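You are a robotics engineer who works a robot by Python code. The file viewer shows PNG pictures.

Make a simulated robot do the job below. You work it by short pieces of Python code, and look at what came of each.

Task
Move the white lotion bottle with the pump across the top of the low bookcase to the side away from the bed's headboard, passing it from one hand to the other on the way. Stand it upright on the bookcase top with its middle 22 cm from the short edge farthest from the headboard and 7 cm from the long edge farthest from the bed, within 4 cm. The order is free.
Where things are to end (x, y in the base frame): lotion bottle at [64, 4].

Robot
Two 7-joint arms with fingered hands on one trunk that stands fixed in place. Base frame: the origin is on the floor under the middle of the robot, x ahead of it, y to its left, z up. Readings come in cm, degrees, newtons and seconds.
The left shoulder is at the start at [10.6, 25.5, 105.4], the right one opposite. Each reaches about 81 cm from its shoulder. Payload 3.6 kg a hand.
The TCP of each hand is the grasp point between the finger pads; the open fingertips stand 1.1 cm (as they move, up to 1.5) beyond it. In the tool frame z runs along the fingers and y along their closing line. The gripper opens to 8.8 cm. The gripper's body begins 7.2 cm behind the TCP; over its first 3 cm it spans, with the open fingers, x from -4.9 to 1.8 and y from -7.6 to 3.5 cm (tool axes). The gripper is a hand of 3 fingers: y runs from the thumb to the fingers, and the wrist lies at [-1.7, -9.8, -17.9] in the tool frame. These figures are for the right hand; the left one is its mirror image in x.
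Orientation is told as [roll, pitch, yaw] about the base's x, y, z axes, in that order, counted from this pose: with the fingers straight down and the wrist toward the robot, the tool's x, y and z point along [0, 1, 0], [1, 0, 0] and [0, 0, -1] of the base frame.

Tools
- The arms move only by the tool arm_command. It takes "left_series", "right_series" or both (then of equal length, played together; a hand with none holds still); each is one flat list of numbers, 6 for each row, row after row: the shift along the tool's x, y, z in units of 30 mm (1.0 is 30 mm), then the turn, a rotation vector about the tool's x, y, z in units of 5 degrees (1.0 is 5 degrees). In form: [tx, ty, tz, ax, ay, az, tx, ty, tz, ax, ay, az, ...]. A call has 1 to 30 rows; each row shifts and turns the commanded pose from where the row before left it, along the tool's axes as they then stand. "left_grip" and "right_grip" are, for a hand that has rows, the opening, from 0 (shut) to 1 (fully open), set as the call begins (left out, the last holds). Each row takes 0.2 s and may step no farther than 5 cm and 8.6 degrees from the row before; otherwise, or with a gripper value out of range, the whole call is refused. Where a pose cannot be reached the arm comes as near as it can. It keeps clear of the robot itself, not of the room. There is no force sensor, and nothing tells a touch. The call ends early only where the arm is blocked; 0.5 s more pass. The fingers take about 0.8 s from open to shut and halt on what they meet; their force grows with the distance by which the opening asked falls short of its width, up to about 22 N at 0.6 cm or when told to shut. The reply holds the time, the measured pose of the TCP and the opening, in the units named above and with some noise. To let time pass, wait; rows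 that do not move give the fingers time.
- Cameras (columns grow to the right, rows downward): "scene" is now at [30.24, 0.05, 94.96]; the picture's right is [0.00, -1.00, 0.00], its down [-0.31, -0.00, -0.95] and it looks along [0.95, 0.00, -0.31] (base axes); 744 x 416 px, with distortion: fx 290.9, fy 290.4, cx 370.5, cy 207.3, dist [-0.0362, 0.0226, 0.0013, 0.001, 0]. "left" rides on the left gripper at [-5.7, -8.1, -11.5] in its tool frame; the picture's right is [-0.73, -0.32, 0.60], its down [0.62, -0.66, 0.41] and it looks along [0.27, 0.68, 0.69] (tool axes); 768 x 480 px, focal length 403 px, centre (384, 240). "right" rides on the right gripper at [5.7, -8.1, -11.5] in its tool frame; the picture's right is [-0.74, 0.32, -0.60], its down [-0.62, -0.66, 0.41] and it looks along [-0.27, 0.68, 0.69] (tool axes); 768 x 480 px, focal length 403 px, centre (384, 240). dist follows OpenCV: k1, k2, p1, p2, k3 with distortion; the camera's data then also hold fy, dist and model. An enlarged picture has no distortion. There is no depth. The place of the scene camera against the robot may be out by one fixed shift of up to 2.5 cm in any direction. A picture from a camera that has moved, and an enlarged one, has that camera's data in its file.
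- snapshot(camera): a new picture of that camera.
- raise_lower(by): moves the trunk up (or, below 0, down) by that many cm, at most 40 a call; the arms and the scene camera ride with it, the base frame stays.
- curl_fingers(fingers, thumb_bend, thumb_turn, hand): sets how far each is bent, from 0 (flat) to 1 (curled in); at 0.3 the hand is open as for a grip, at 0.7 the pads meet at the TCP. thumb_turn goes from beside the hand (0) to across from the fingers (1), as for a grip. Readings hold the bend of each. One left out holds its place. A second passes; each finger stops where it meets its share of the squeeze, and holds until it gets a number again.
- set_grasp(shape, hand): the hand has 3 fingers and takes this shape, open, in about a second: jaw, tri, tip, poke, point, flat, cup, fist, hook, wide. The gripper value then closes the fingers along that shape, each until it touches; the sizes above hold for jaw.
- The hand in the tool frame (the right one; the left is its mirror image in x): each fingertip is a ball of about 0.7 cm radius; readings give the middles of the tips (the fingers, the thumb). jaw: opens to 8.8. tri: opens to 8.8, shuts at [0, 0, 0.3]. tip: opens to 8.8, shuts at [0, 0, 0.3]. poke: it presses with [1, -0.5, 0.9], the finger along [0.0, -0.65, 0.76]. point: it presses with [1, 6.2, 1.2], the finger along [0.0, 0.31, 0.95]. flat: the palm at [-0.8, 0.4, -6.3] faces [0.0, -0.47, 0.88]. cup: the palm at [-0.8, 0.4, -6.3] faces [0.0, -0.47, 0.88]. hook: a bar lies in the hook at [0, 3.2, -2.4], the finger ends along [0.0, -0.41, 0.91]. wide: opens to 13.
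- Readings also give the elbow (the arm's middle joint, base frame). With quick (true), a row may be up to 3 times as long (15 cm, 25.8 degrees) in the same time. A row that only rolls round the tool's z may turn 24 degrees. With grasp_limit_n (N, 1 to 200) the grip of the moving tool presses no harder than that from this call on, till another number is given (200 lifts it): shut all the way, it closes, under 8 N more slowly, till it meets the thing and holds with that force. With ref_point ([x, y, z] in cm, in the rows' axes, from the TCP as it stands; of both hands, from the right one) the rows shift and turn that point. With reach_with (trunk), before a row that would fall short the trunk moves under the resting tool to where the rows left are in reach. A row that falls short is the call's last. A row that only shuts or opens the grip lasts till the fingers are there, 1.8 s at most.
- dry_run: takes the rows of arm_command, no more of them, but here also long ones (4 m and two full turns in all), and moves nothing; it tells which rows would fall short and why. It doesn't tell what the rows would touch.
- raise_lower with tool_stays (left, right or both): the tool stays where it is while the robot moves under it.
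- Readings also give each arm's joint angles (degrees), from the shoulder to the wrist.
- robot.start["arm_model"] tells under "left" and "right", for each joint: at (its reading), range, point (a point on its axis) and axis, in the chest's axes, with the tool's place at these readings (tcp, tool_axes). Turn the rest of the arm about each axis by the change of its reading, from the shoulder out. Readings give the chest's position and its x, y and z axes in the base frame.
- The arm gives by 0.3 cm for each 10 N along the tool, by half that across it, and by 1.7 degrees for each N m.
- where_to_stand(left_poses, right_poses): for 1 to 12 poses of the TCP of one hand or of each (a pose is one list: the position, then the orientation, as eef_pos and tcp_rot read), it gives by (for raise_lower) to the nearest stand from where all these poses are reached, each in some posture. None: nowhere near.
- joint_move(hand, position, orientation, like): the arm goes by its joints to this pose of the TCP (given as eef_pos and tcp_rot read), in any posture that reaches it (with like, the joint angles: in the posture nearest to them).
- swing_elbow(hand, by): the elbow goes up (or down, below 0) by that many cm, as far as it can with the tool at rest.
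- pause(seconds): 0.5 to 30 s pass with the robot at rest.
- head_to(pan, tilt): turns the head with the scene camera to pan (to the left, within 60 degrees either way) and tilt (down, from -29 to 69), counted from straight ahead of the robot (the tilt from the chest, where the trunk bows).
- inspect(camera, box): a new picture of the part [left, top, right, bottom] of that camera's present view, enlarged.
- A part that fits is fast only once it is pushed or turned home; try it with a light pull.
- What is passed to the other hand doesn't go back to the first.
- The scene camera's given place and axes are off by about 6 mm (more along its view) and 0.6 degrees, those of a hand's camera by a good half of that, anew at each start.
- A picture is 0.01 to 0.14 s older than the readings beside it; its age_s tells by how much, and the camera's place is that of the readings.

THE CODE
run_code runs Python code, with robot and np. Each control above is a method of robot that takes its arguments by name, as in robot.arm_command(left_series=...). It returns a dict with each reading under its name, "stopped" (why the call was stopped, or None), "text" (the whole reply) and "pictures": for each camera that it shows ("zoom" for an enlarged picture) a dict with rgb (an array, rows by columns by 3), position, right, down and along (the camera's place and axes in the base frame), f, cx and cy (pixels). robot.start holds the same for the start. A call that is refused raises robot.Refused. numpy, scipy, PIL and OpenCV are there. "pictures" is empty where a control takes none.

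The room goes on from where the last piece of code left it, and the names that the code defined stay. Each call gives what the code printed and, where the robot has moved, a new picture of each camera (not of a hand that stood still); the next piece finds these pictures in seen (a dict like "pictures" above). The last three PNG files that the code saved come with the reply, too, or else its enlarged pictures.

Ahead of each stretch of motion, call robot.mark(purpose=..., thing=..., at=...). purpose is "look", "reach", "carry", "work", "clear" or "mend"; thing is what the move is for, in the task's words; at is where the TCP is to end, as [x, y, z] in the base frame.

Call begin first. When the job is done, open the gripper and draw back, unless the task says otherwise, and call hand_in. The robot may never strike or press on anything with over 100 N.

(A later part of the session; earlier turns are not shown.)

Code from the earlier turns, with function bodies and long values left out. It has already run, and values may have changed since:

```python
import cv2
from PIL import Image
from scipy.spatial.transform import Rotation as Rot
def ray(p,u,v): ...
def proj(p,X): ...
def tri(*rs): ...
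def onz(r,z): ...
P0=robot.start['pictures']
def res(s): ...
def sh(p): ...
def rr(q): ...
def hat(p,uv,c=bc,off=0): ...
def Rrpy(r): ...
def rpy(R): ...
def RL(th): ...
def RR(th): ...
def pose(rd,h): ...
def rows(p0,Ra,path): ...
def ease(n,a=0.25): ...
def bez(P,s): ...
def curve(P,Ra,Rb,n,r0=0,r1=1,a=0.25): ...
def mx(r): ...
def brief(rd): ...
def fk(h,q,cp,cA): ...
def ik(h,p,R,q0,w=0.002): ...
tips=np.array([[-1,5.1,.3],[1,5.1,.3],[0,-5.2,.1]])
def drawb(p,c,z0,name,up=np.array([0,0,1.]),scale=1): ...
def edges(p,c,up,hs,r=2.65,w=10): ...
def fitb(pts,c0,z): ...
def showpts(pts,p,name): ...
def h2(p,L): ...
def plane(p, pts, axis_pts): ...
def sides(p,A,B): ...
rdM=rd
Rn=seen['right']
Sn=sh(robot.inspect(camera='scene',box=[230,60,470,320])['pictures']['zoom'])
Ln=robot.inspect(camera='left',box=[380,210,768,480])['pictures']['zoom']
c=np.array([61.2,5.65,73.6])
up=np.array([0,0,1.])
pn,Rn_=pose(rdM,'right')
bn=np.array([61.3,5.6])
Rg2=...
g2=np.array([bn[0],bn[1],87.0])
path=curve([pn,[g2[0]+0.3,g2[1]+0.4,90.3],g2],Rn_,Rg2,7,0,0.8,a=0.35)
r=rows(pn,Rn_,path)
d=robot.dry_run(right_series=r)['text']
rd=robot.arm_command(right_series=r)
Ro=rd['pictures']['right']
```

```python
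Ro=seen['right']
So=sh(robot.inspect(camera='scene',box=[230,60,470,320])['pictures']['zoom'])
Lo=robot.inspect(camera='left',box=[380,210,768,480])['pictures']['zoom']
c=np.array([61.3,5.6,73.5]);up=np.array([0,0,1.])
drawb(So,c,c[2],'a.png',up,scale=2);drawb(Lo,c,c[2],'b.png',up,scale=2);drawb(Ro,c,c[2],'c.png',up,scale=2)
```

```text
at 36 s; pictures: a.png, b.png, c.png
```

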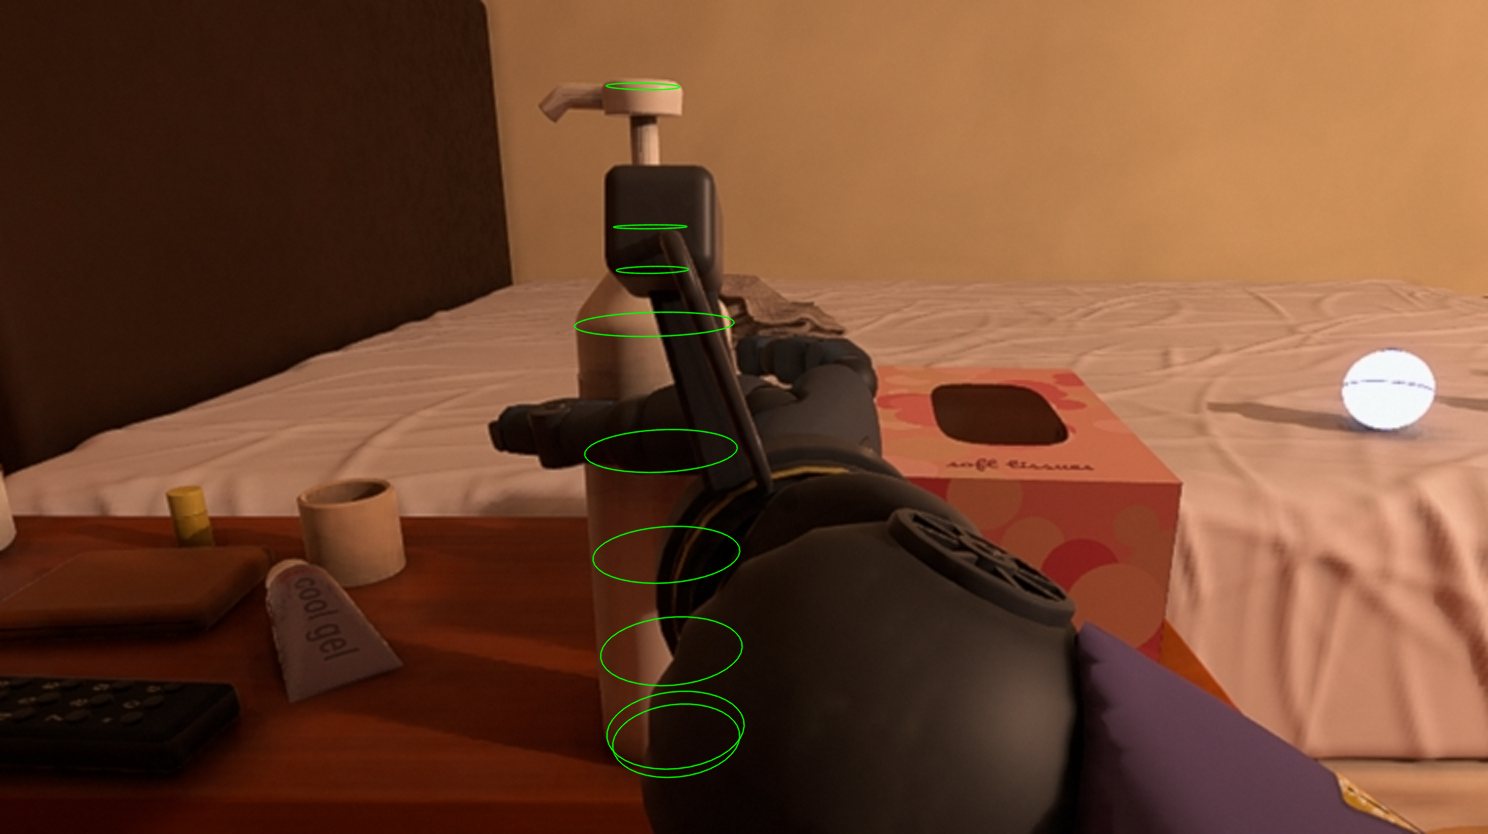

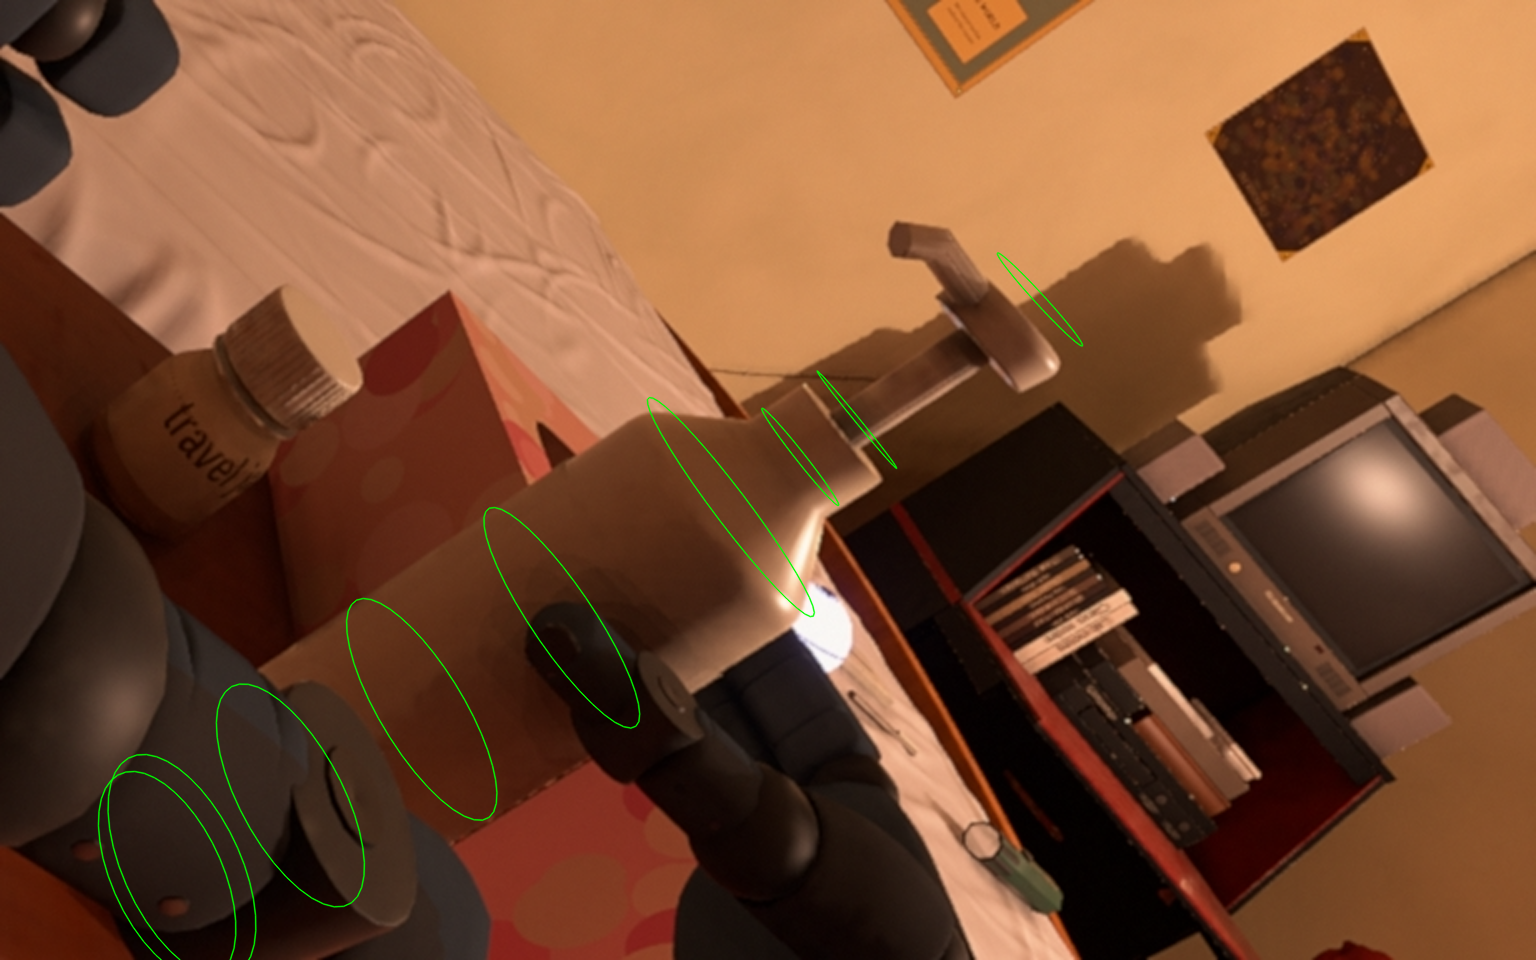

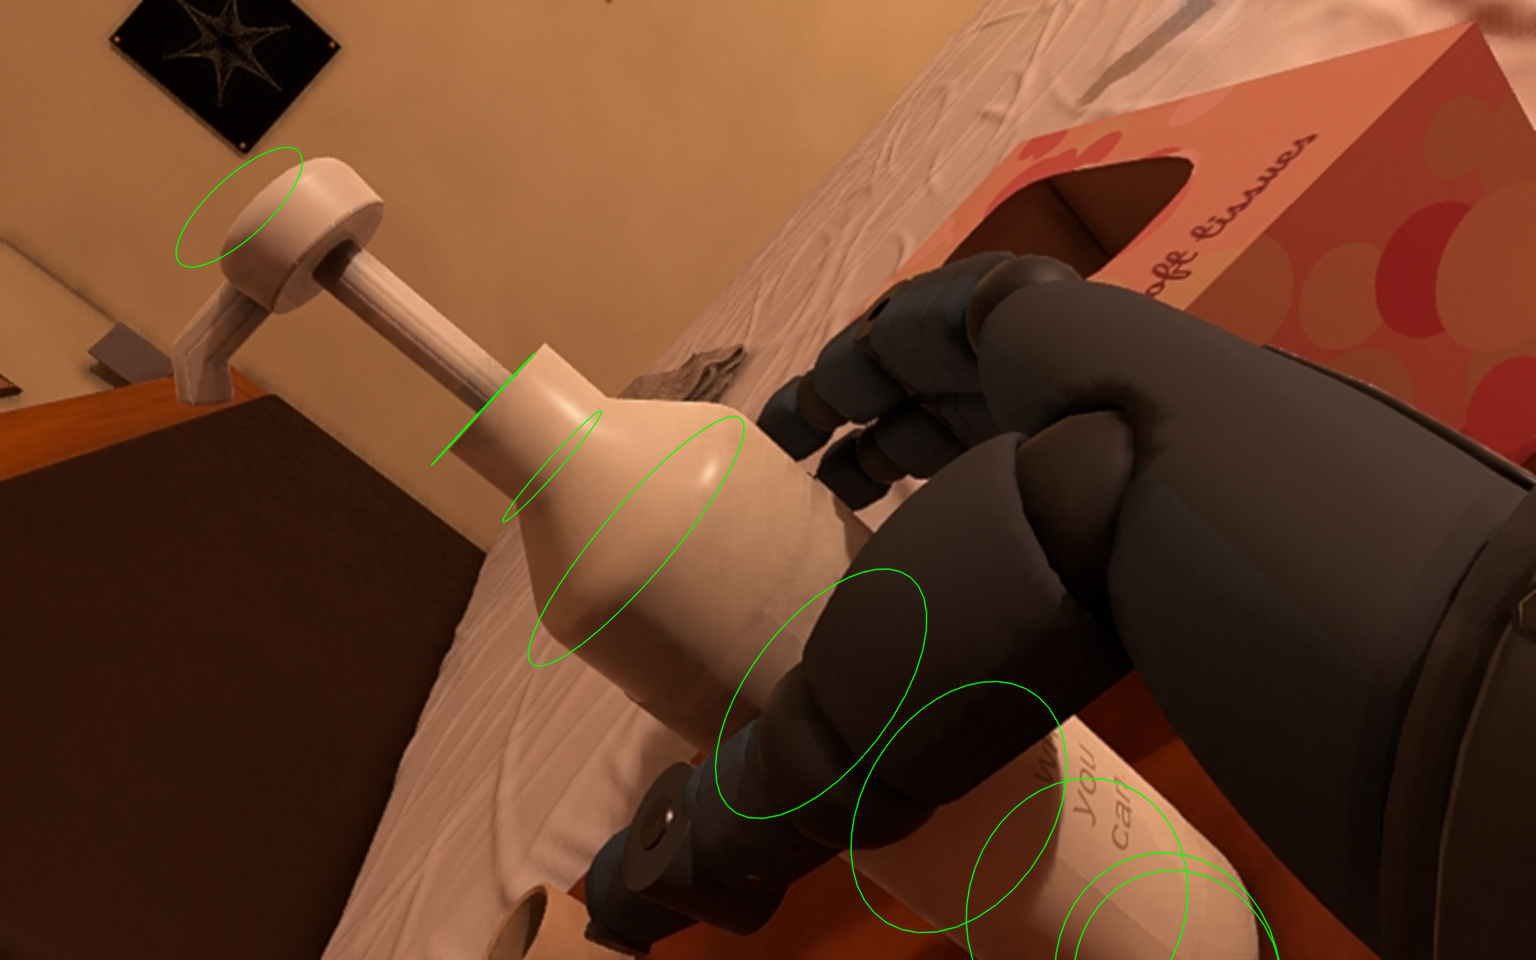

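```python
robot.mark(purpose='mend',thing='lotion bottle',at=[61.2,5.7,86.8])
rd=robot.arm_command(right_series=[0]*6,right_grip=0.0)
brief(rd);rdQ=rd
pq,Rq=pose(rdQ,'right')
dv=np.array([2.5,-1.15,0])
Rq2=Rot.from_euler('z',2,degrees=True).as_matrix()@Rq
pathQ=curve([pq,pq+[0,0,1.5],pq+dv+[0,0,1.5],pq+dv],Rq,Rq2,8,0.2,0.8,a=0.35)
rq=rows(pq,Rq,pathQ);print(mx(rq),[p.round(1).tolist() for p,R in pathQ])
print(robot.dry_run(right_series=rq)['text'])
```

```text
None
time_s: 38.6
left_eef_pos: [51.08, 23.63, 88.95]
left_tcp_rot: [-90.2, -0.2, 20.1]
left_gripper_width: 8.83
left_shape: jaw
left_bend: [0.3, 0.33, 0.97]
left_fingertips: [[-0.98, 5.07, 0.39], [1.02, 5.12, 0.44], [-0.08, -5.16, 0.11]]
left_joint angles: [2.1, 55.4, -8.6, 125.2, 46.9, -3.7, 93.5]
left_elbow: [9.71, 50.95, 87.22]
right_eef_pos: [61.22, 5.68, 86.84]
right_tcp_rot: [87.1, -0.2, -42.8]
right_gripper_width: 4.28
right_shape: jaw
right_bend: [0.5, 0.52, 1.0]
right_fingertips: [[1.04, 3.02, 0.34], [-1.0, 2.97, 0.3], [0.02, -3.11, 0.27]]
right_joint angles: [41.1, 2.9, -55.0, 97.4, -46.0, -54.3, 151.4]
right_elbow: [26.96, -24.37, 78.61]
right joints allow a turn about the tool's z of: [80.0, -350.0]
trunk travel left (down, up): [-20.1, 55.7]
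chest position: [8.94, 0.04, 105.92]
chest axes: [[0.974, -0.0002, -0.2267], [0.0, 1.0, -0.0011], [0.2267, 0.0011, 0.974]]
head pan, tilt: [0.1, 17.9]
(8, np.float64(0.77), np.float64(0.64)) [[61.2, 5.7, 87.0], [61.3, 5.6, 87.4], [61.8, 5.4, 87.8], [62.5, 5.1, 88.0], [63.2, 4.8, 87.8], [63.6, 4.6, 87.4], [63.7, 4.5, 87.0], [63.7, 4.5, 86.8]]
every row is in reach
right fingertips at the last pose, as now bent (base frame): [[66.3, 2.8, 87.8], [66.2, 2.7, 85.8], [61.6, 6.7, 86.8]]
at 39 s; pictures: scene, right
```

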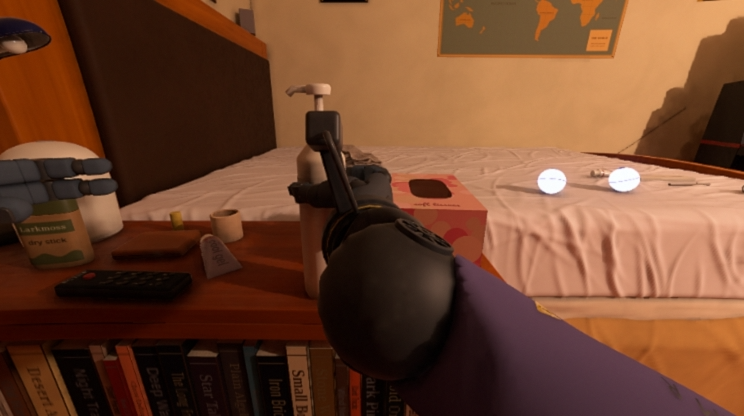

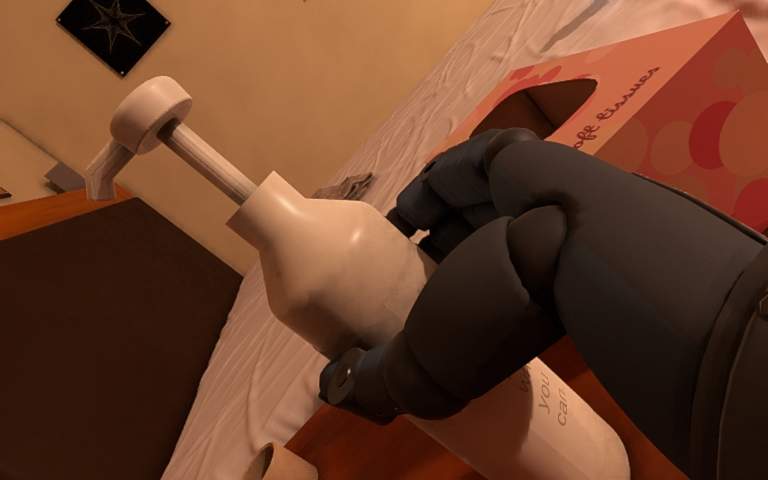

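```python
dv=np.array([2.3,-1.15,-0.05])
pathQ=curve([pq,pq+[0,0,1.4],pq+dv+[0,0,1.4],pq+dv],Rq,Rq,8,a=0.35)
rq=rows(pq,Rq,pathQ)
d=robot.dry_run(right_series=rq)['text'];print(d)
assert 'every row is in reach' in d
robot.mark(purpose='carry',thing='lotion bottle',at=[float(x) for x in (pq+dv).round(1)])
rd=robot.arm_command(right_series=rq)
brief(rd);rdS=rd
Rs=robot.snapshot(camera='right')['pictures']['right']
Ss=sh(robot.inspect(camera='scene',box=[230,60,470,320])['pictures']['zoom'])
Ls=robot.inspect(camera='left',box=[380,210,768,480])['pictures']['zoom']
c=np.array([63.7,4.4,73.5]);up=np.array([0,0,1.])
drawb(Ss,c,c[2],'a.png',up,scale=2);drawb(Ls,c,c[2],'b.png',up,scale=2);drawb(Rs,c,c[2],'c.png',up,scale=2)
```

```text
every row is in reach
right fingertips at the last pose, as now bent (base frame): [[66.0, 2.7, 87.8], [66.0, 2.6, 85.8], [61.5, 6.8, 86.8]]
None
time_s: 40.6
left_eef_pos: [51.07, 23.63, 88.96]
left_tcp_rot: [-90.2, -0.2, 20.1]
left_gripper_width: 8.83
left_shape: jaw
left_bend: [0.3, 0.33, 0.97]
left_fingertips: [[-0.98, 5.07, 0.39], [1.02, 5.12, 0.44], [-0.08, -5.16, 0.11]]
left_joint angles: [2.1, 55.4, -8.6, 125.3, 46.9, -3.7, 93.5]
left_elbow: [9.71, 50.95, 87.22]
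right_eef_pos: [63.72, 4.41, 86.86]
right_tcp_rot: [87.4, -0.2, -42.9]
right_gripper_width: 4.18
right_shape: jaw
right_bend: [0.5, 0.52, 1.0]
right_fingertips: [[0.99, 2.95, 0.33], [-1.05, 2.83, 0.31], [0.02, -3.11, 0.27]]
right_joint angles: [42.7, 3.5, -52.5, 94.4, -44.2, -50.8, 151.7]
right_elbow: [27.37, -24.95, 79.4]
right joints allow a turn about the tool's z of: [120.0, -340.0]
trunk travel left (down, up): [-20.1, 55.7]
chest position: [8.94, 0.04, 105.93]
chest axes: [[0.974, -0.0002, -0.2267], [0.0, 1.0, -0.0011], [0.2267, 0.0011, 0.974]]
head pan, tilt: [0.1, 17.9]
at 41 s; pictures: scene, right, a.png, b.png, c.png
```

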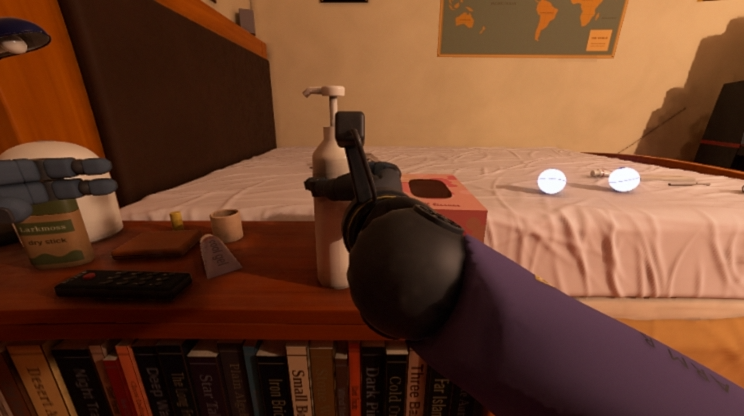

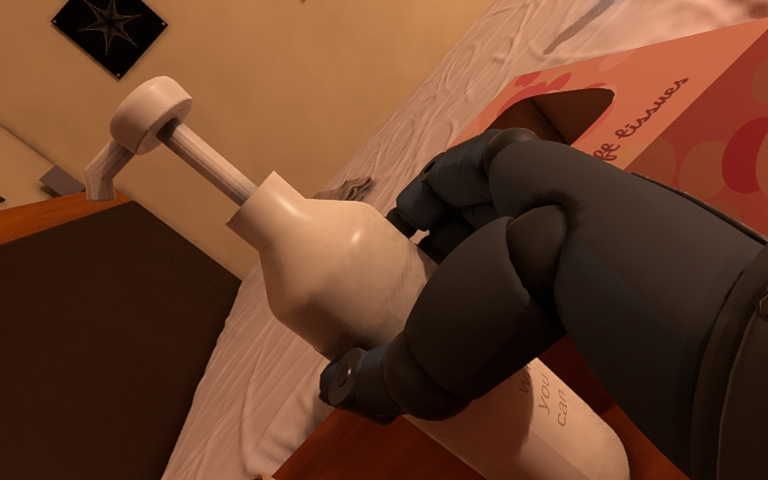

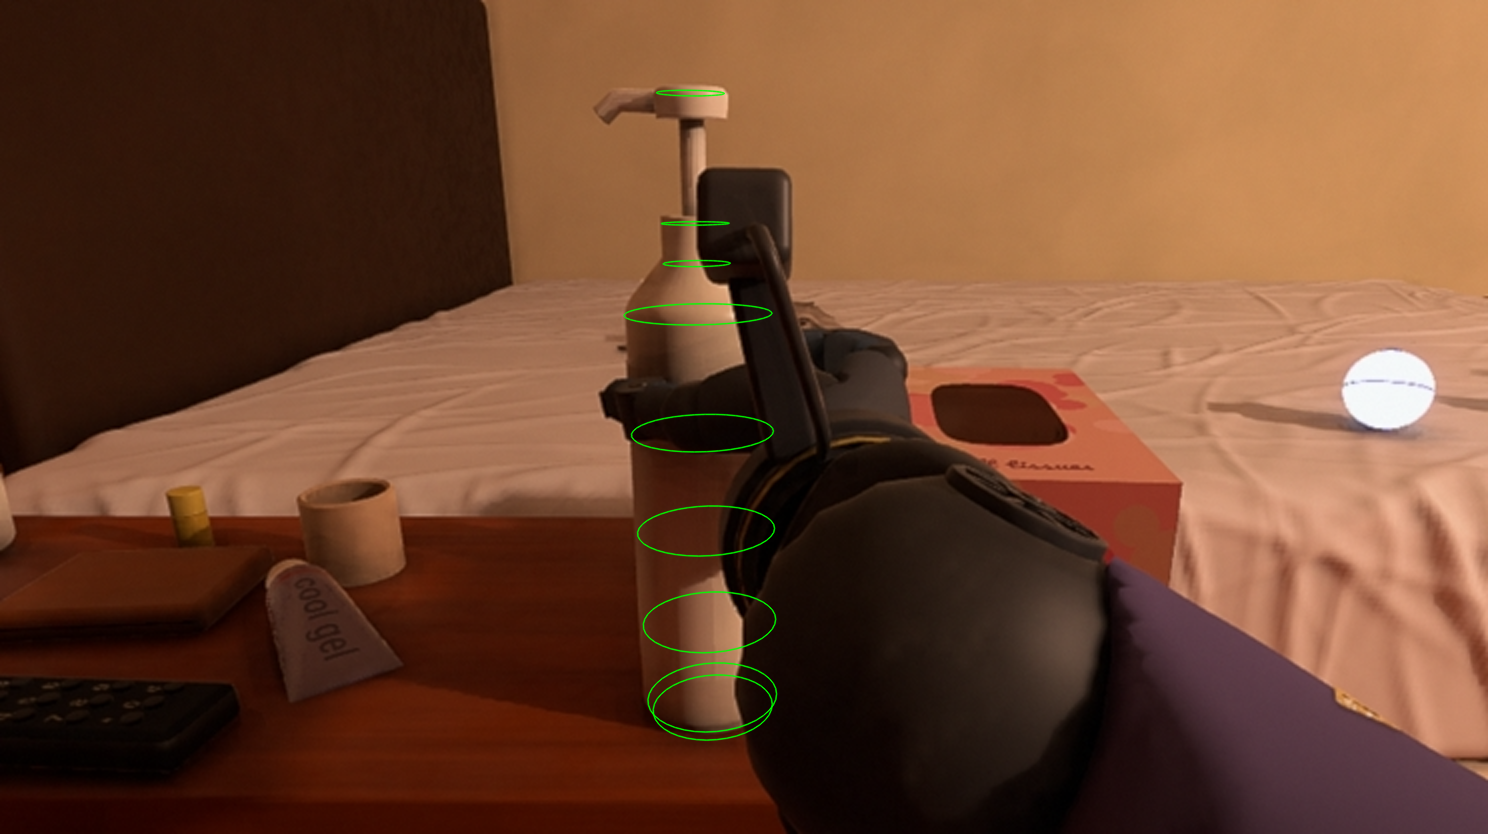

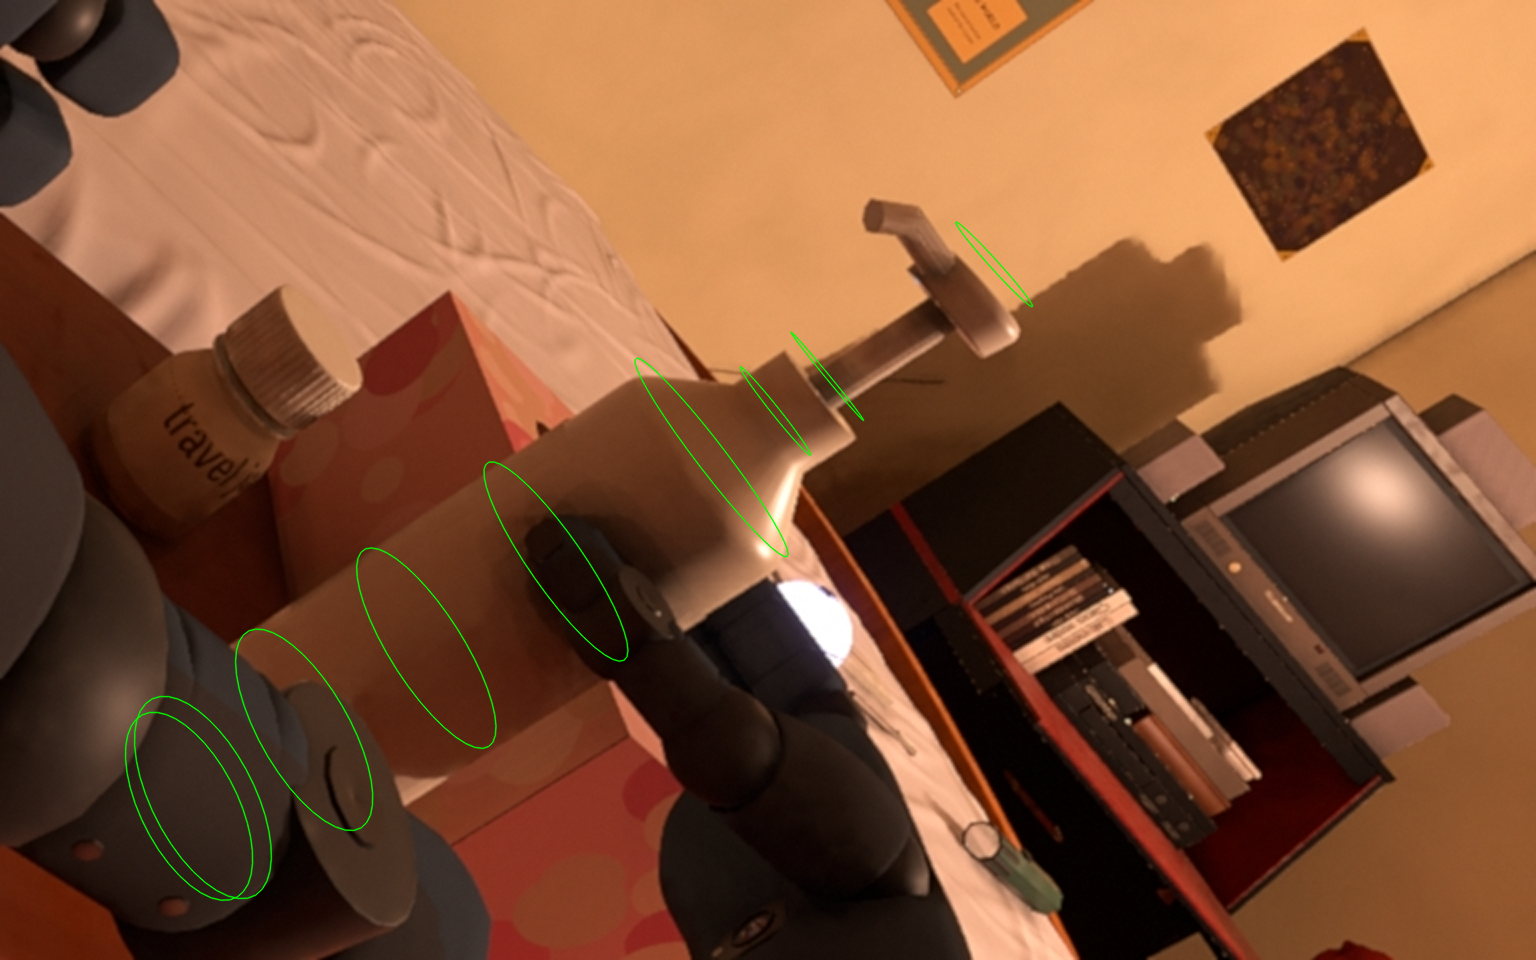

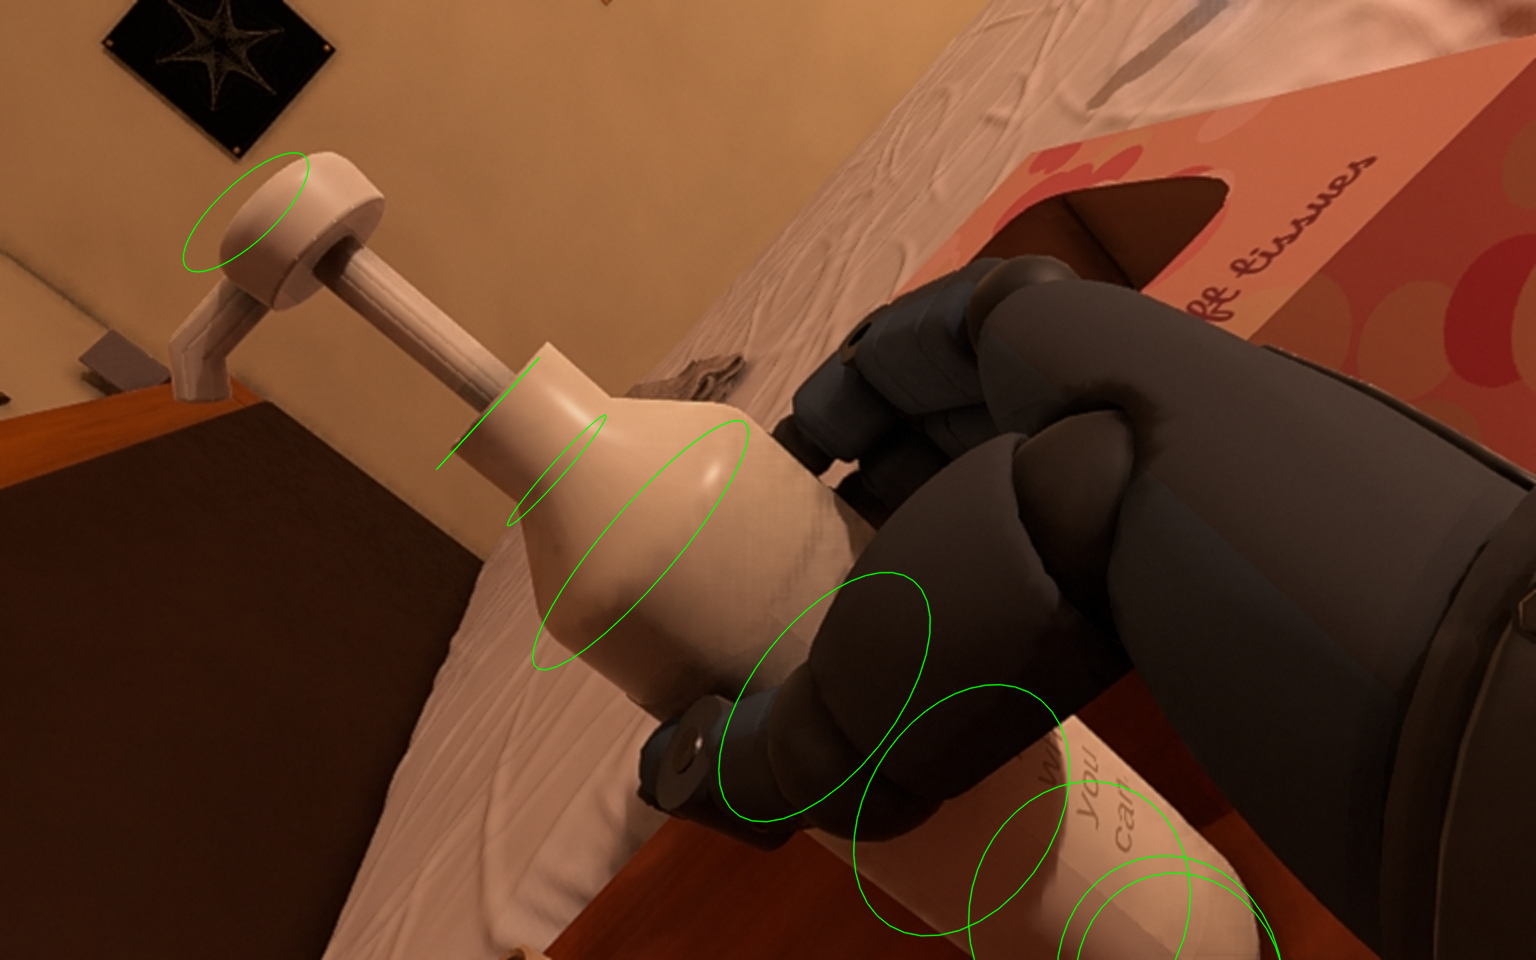

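```python
ps_,Rs_=pose(rdS,'right')
endR=np.array([52.0,-14.0,93.0])
path=curve([ps_,ps_-10*Rs_[:,2]+[0,0,2.5],endR],Rs_,RR(55),10,0.35,1,a=0.3)
r=rows(ps_,Rs_,path);print(mx(r))
bf=np.array([63.9,4.4])
print([round(float(np.linalg.norm((p+tips@R.T)[:,:2]-bf,axis=1).min()),1) for p,R in path])
d=robot.dry_run(right_series=r)['text'];print(d)
assert 'every row is in reach' in d
robot.mark(purpose='clear',thing='lotion bottle',at=[float(x) for x in endR])
rd=robot.arm_command(right_series=[0]*6,right_grip=1.0)
print(rd['stopped'],rd['right_gripper_width'])
assert rd['right_gripper_width']>7.5
rd=robot.arm_command(right_series=r)
brief(rd)
```

```text
(10, np.float64(3.38), np.float64(1.83))
[5.0, 5.3, 6.6, 8.8, 11.4, 14.3, 17.4, 20.0, 21.7, 22.2]
every row is in reach
right fingertips at the last pose, as now bent (base frame): [[54.4, -15.3, 94.0], [54.4, -15.3, 92.0], [49.5, -11.9, 93.0]]
None 8.2
None
time_s: 48.7
left_eef_pos: [51.08, 23.57, 88.95]
left_tcp_rot: [-90.2, -0.2, 20.1]
left_gripper_width: 8.83
left_shape: jaw
left_bend: [0.3, 0.33, 0.97]
left_fingertips: [[-0.98, 5.07, 0.39], [1.02, 5.12, 0.44], [-0.08, -5.16, 0.11]]
left_joint angles: [2.2, 55.4, -8.6, 125.3, 47.0, -3.7, 93.6]
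left_elbow: [9.91, 50.96, 87.0]
right_eef_pos: [51.89, -13.99, 92.84]
right_tcp_rot: [89.7, 0.2, -34.8]
right_gripper_width: 8.2
right_shape: jaw
right_bend: [0.3, 0.36, 0.97]
right_fingertips: [[1.03, 5.23, 0.43], [-0.95, 5.11, 0.4], [-0.06, -5.19, 0.09]]
right_joint angles: [25.1, 44.5, -37.2, 138.7, -22.0, -46.5, 149.9]
right_elbow: [17.82, -46.12, 82.86]
right joints allow a turn about the tool's z of: [100.0, -40.0]
trunk travel left (down, up): [-20.1, 55.7]
chest position: [9.02, -0.0, 105.77]
chest axes: [[0.9739, -0.0001, -0.2272], [0.0, 1.0, -0.0003], [0.2272, 0.0003, 0.9739]]
head pan, tilt: [0.1, 17.9]
at 49 s; pictures: scene, right
```

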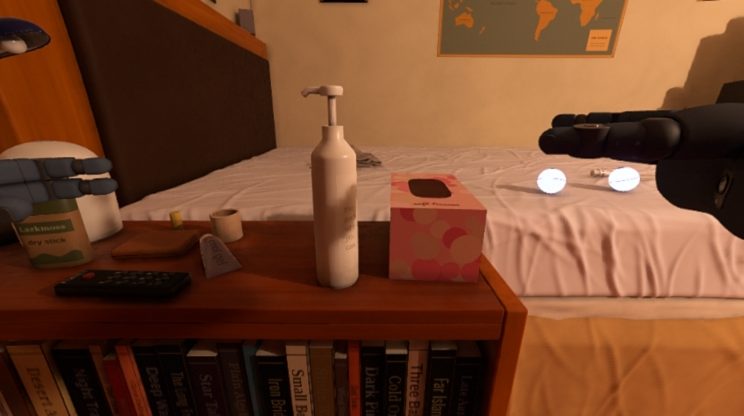

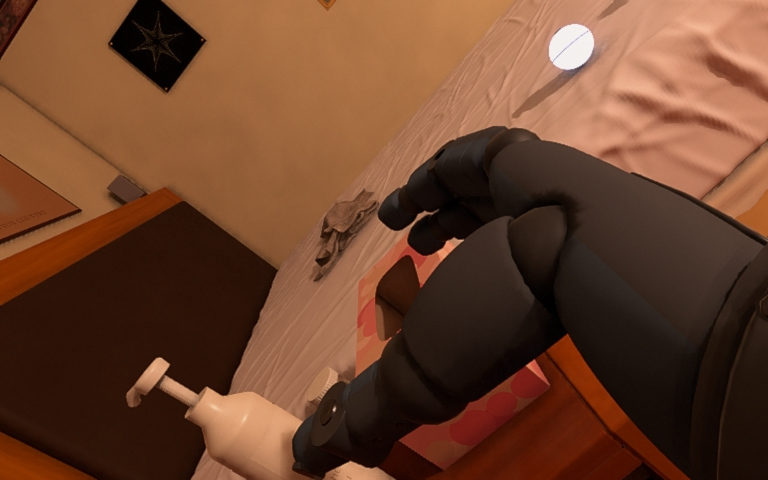

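```python
Sf=sh(robot.inspect(camera='scene',box=[230,60,470,320])['pictures']['zoom'])
Lf=robot.inspect(camera='left',box=[380,210,768,480])['pictures']['zoom']
c=np.array([63.9,4.4,73.6]);up=np.array([0,0,1.])
pts=edges(Sf,c,up,[1.5,3,5,7,10,12,14],w=6)+edges(Lf,c,up,[7,9,11,13,15],w=16)
f=fitb(pts,c,80);print(f.x.round(2),np.degrees(f.x[2:4]).round(1),f.fun.round(2))
print('from short edge',f.x[1]+17.55,'from long edge',f.x[0]-56.9)
a=P0['scene']['rgb'];b=robot.snapshot(camera='scene')['pictures']['scene']['rgb']
Image.fromarray(cv2.resize(np.vstack([a[130:340,0:560],b[130:340,0:560]]),None,fx=2,fy=2,interpolation=cv2.INTER_CUBIC)).save('cmp.png')
Image.fromarray(Lf['rgb']).save('lf.png')
```

```text
[6.348e+01 4.530e+00 1.000e-02 0.000e+00 2.650e+00] [0.3 0. ] [ 0.05  0.04  0.07  0.06  0.09  0.04  0.05  0.02 -0.14 -0.02 -0.11 -0.01
  0.   -0.05  0.03  0.01 -0.24  0.02  0.02  0.    0.03 -0.04 -0.12 -0.11]
from short edge 22.08381529432658 from long edge 6.57866535968234
at 53 s; pictures: cmp.png, lf.png
```

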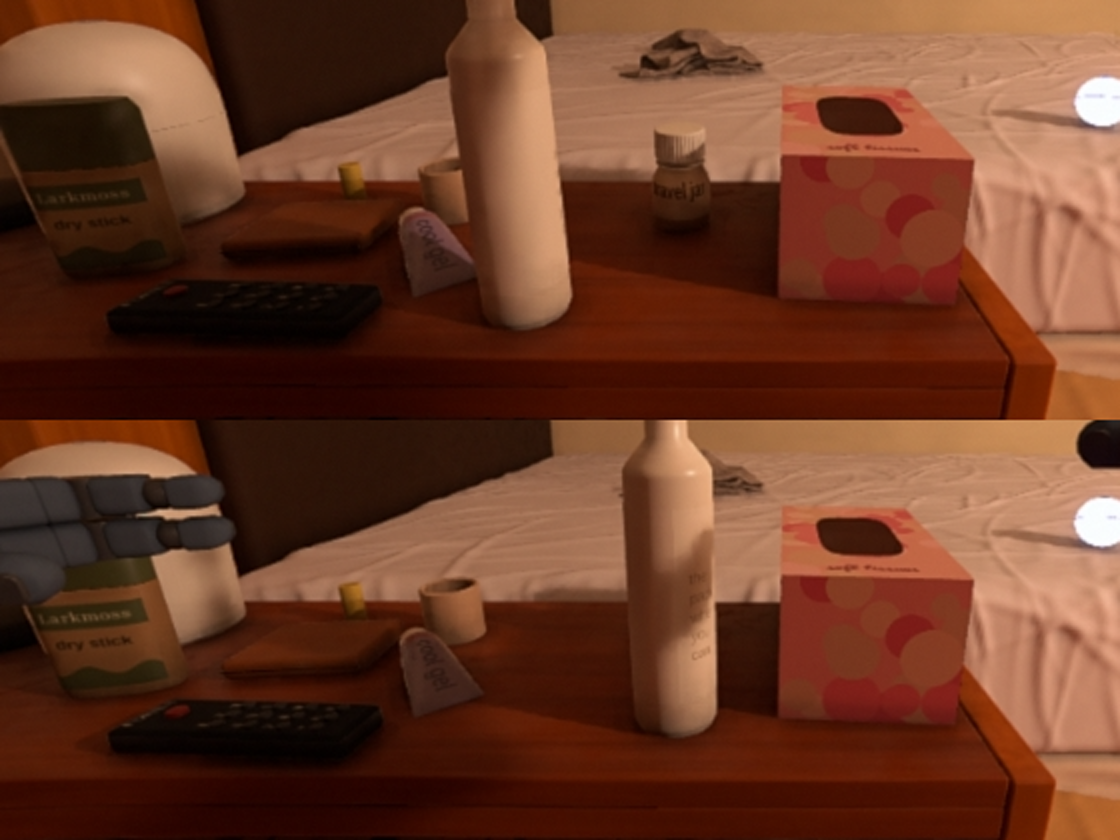

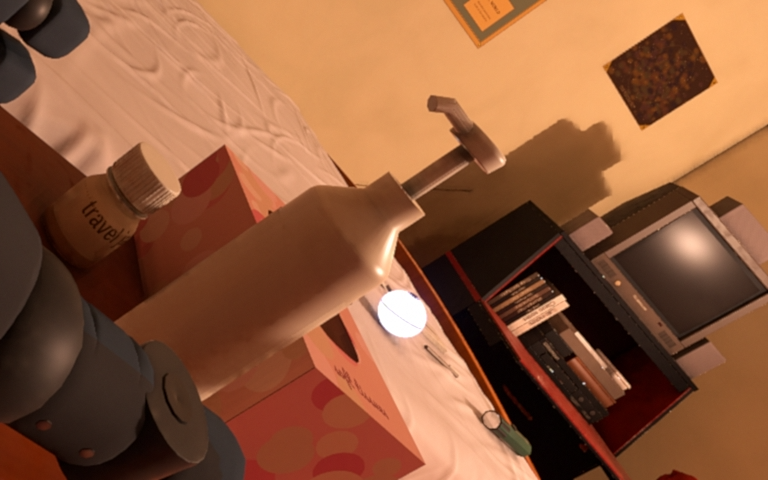

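Request:
hand_in()

```text
Handed in.
```

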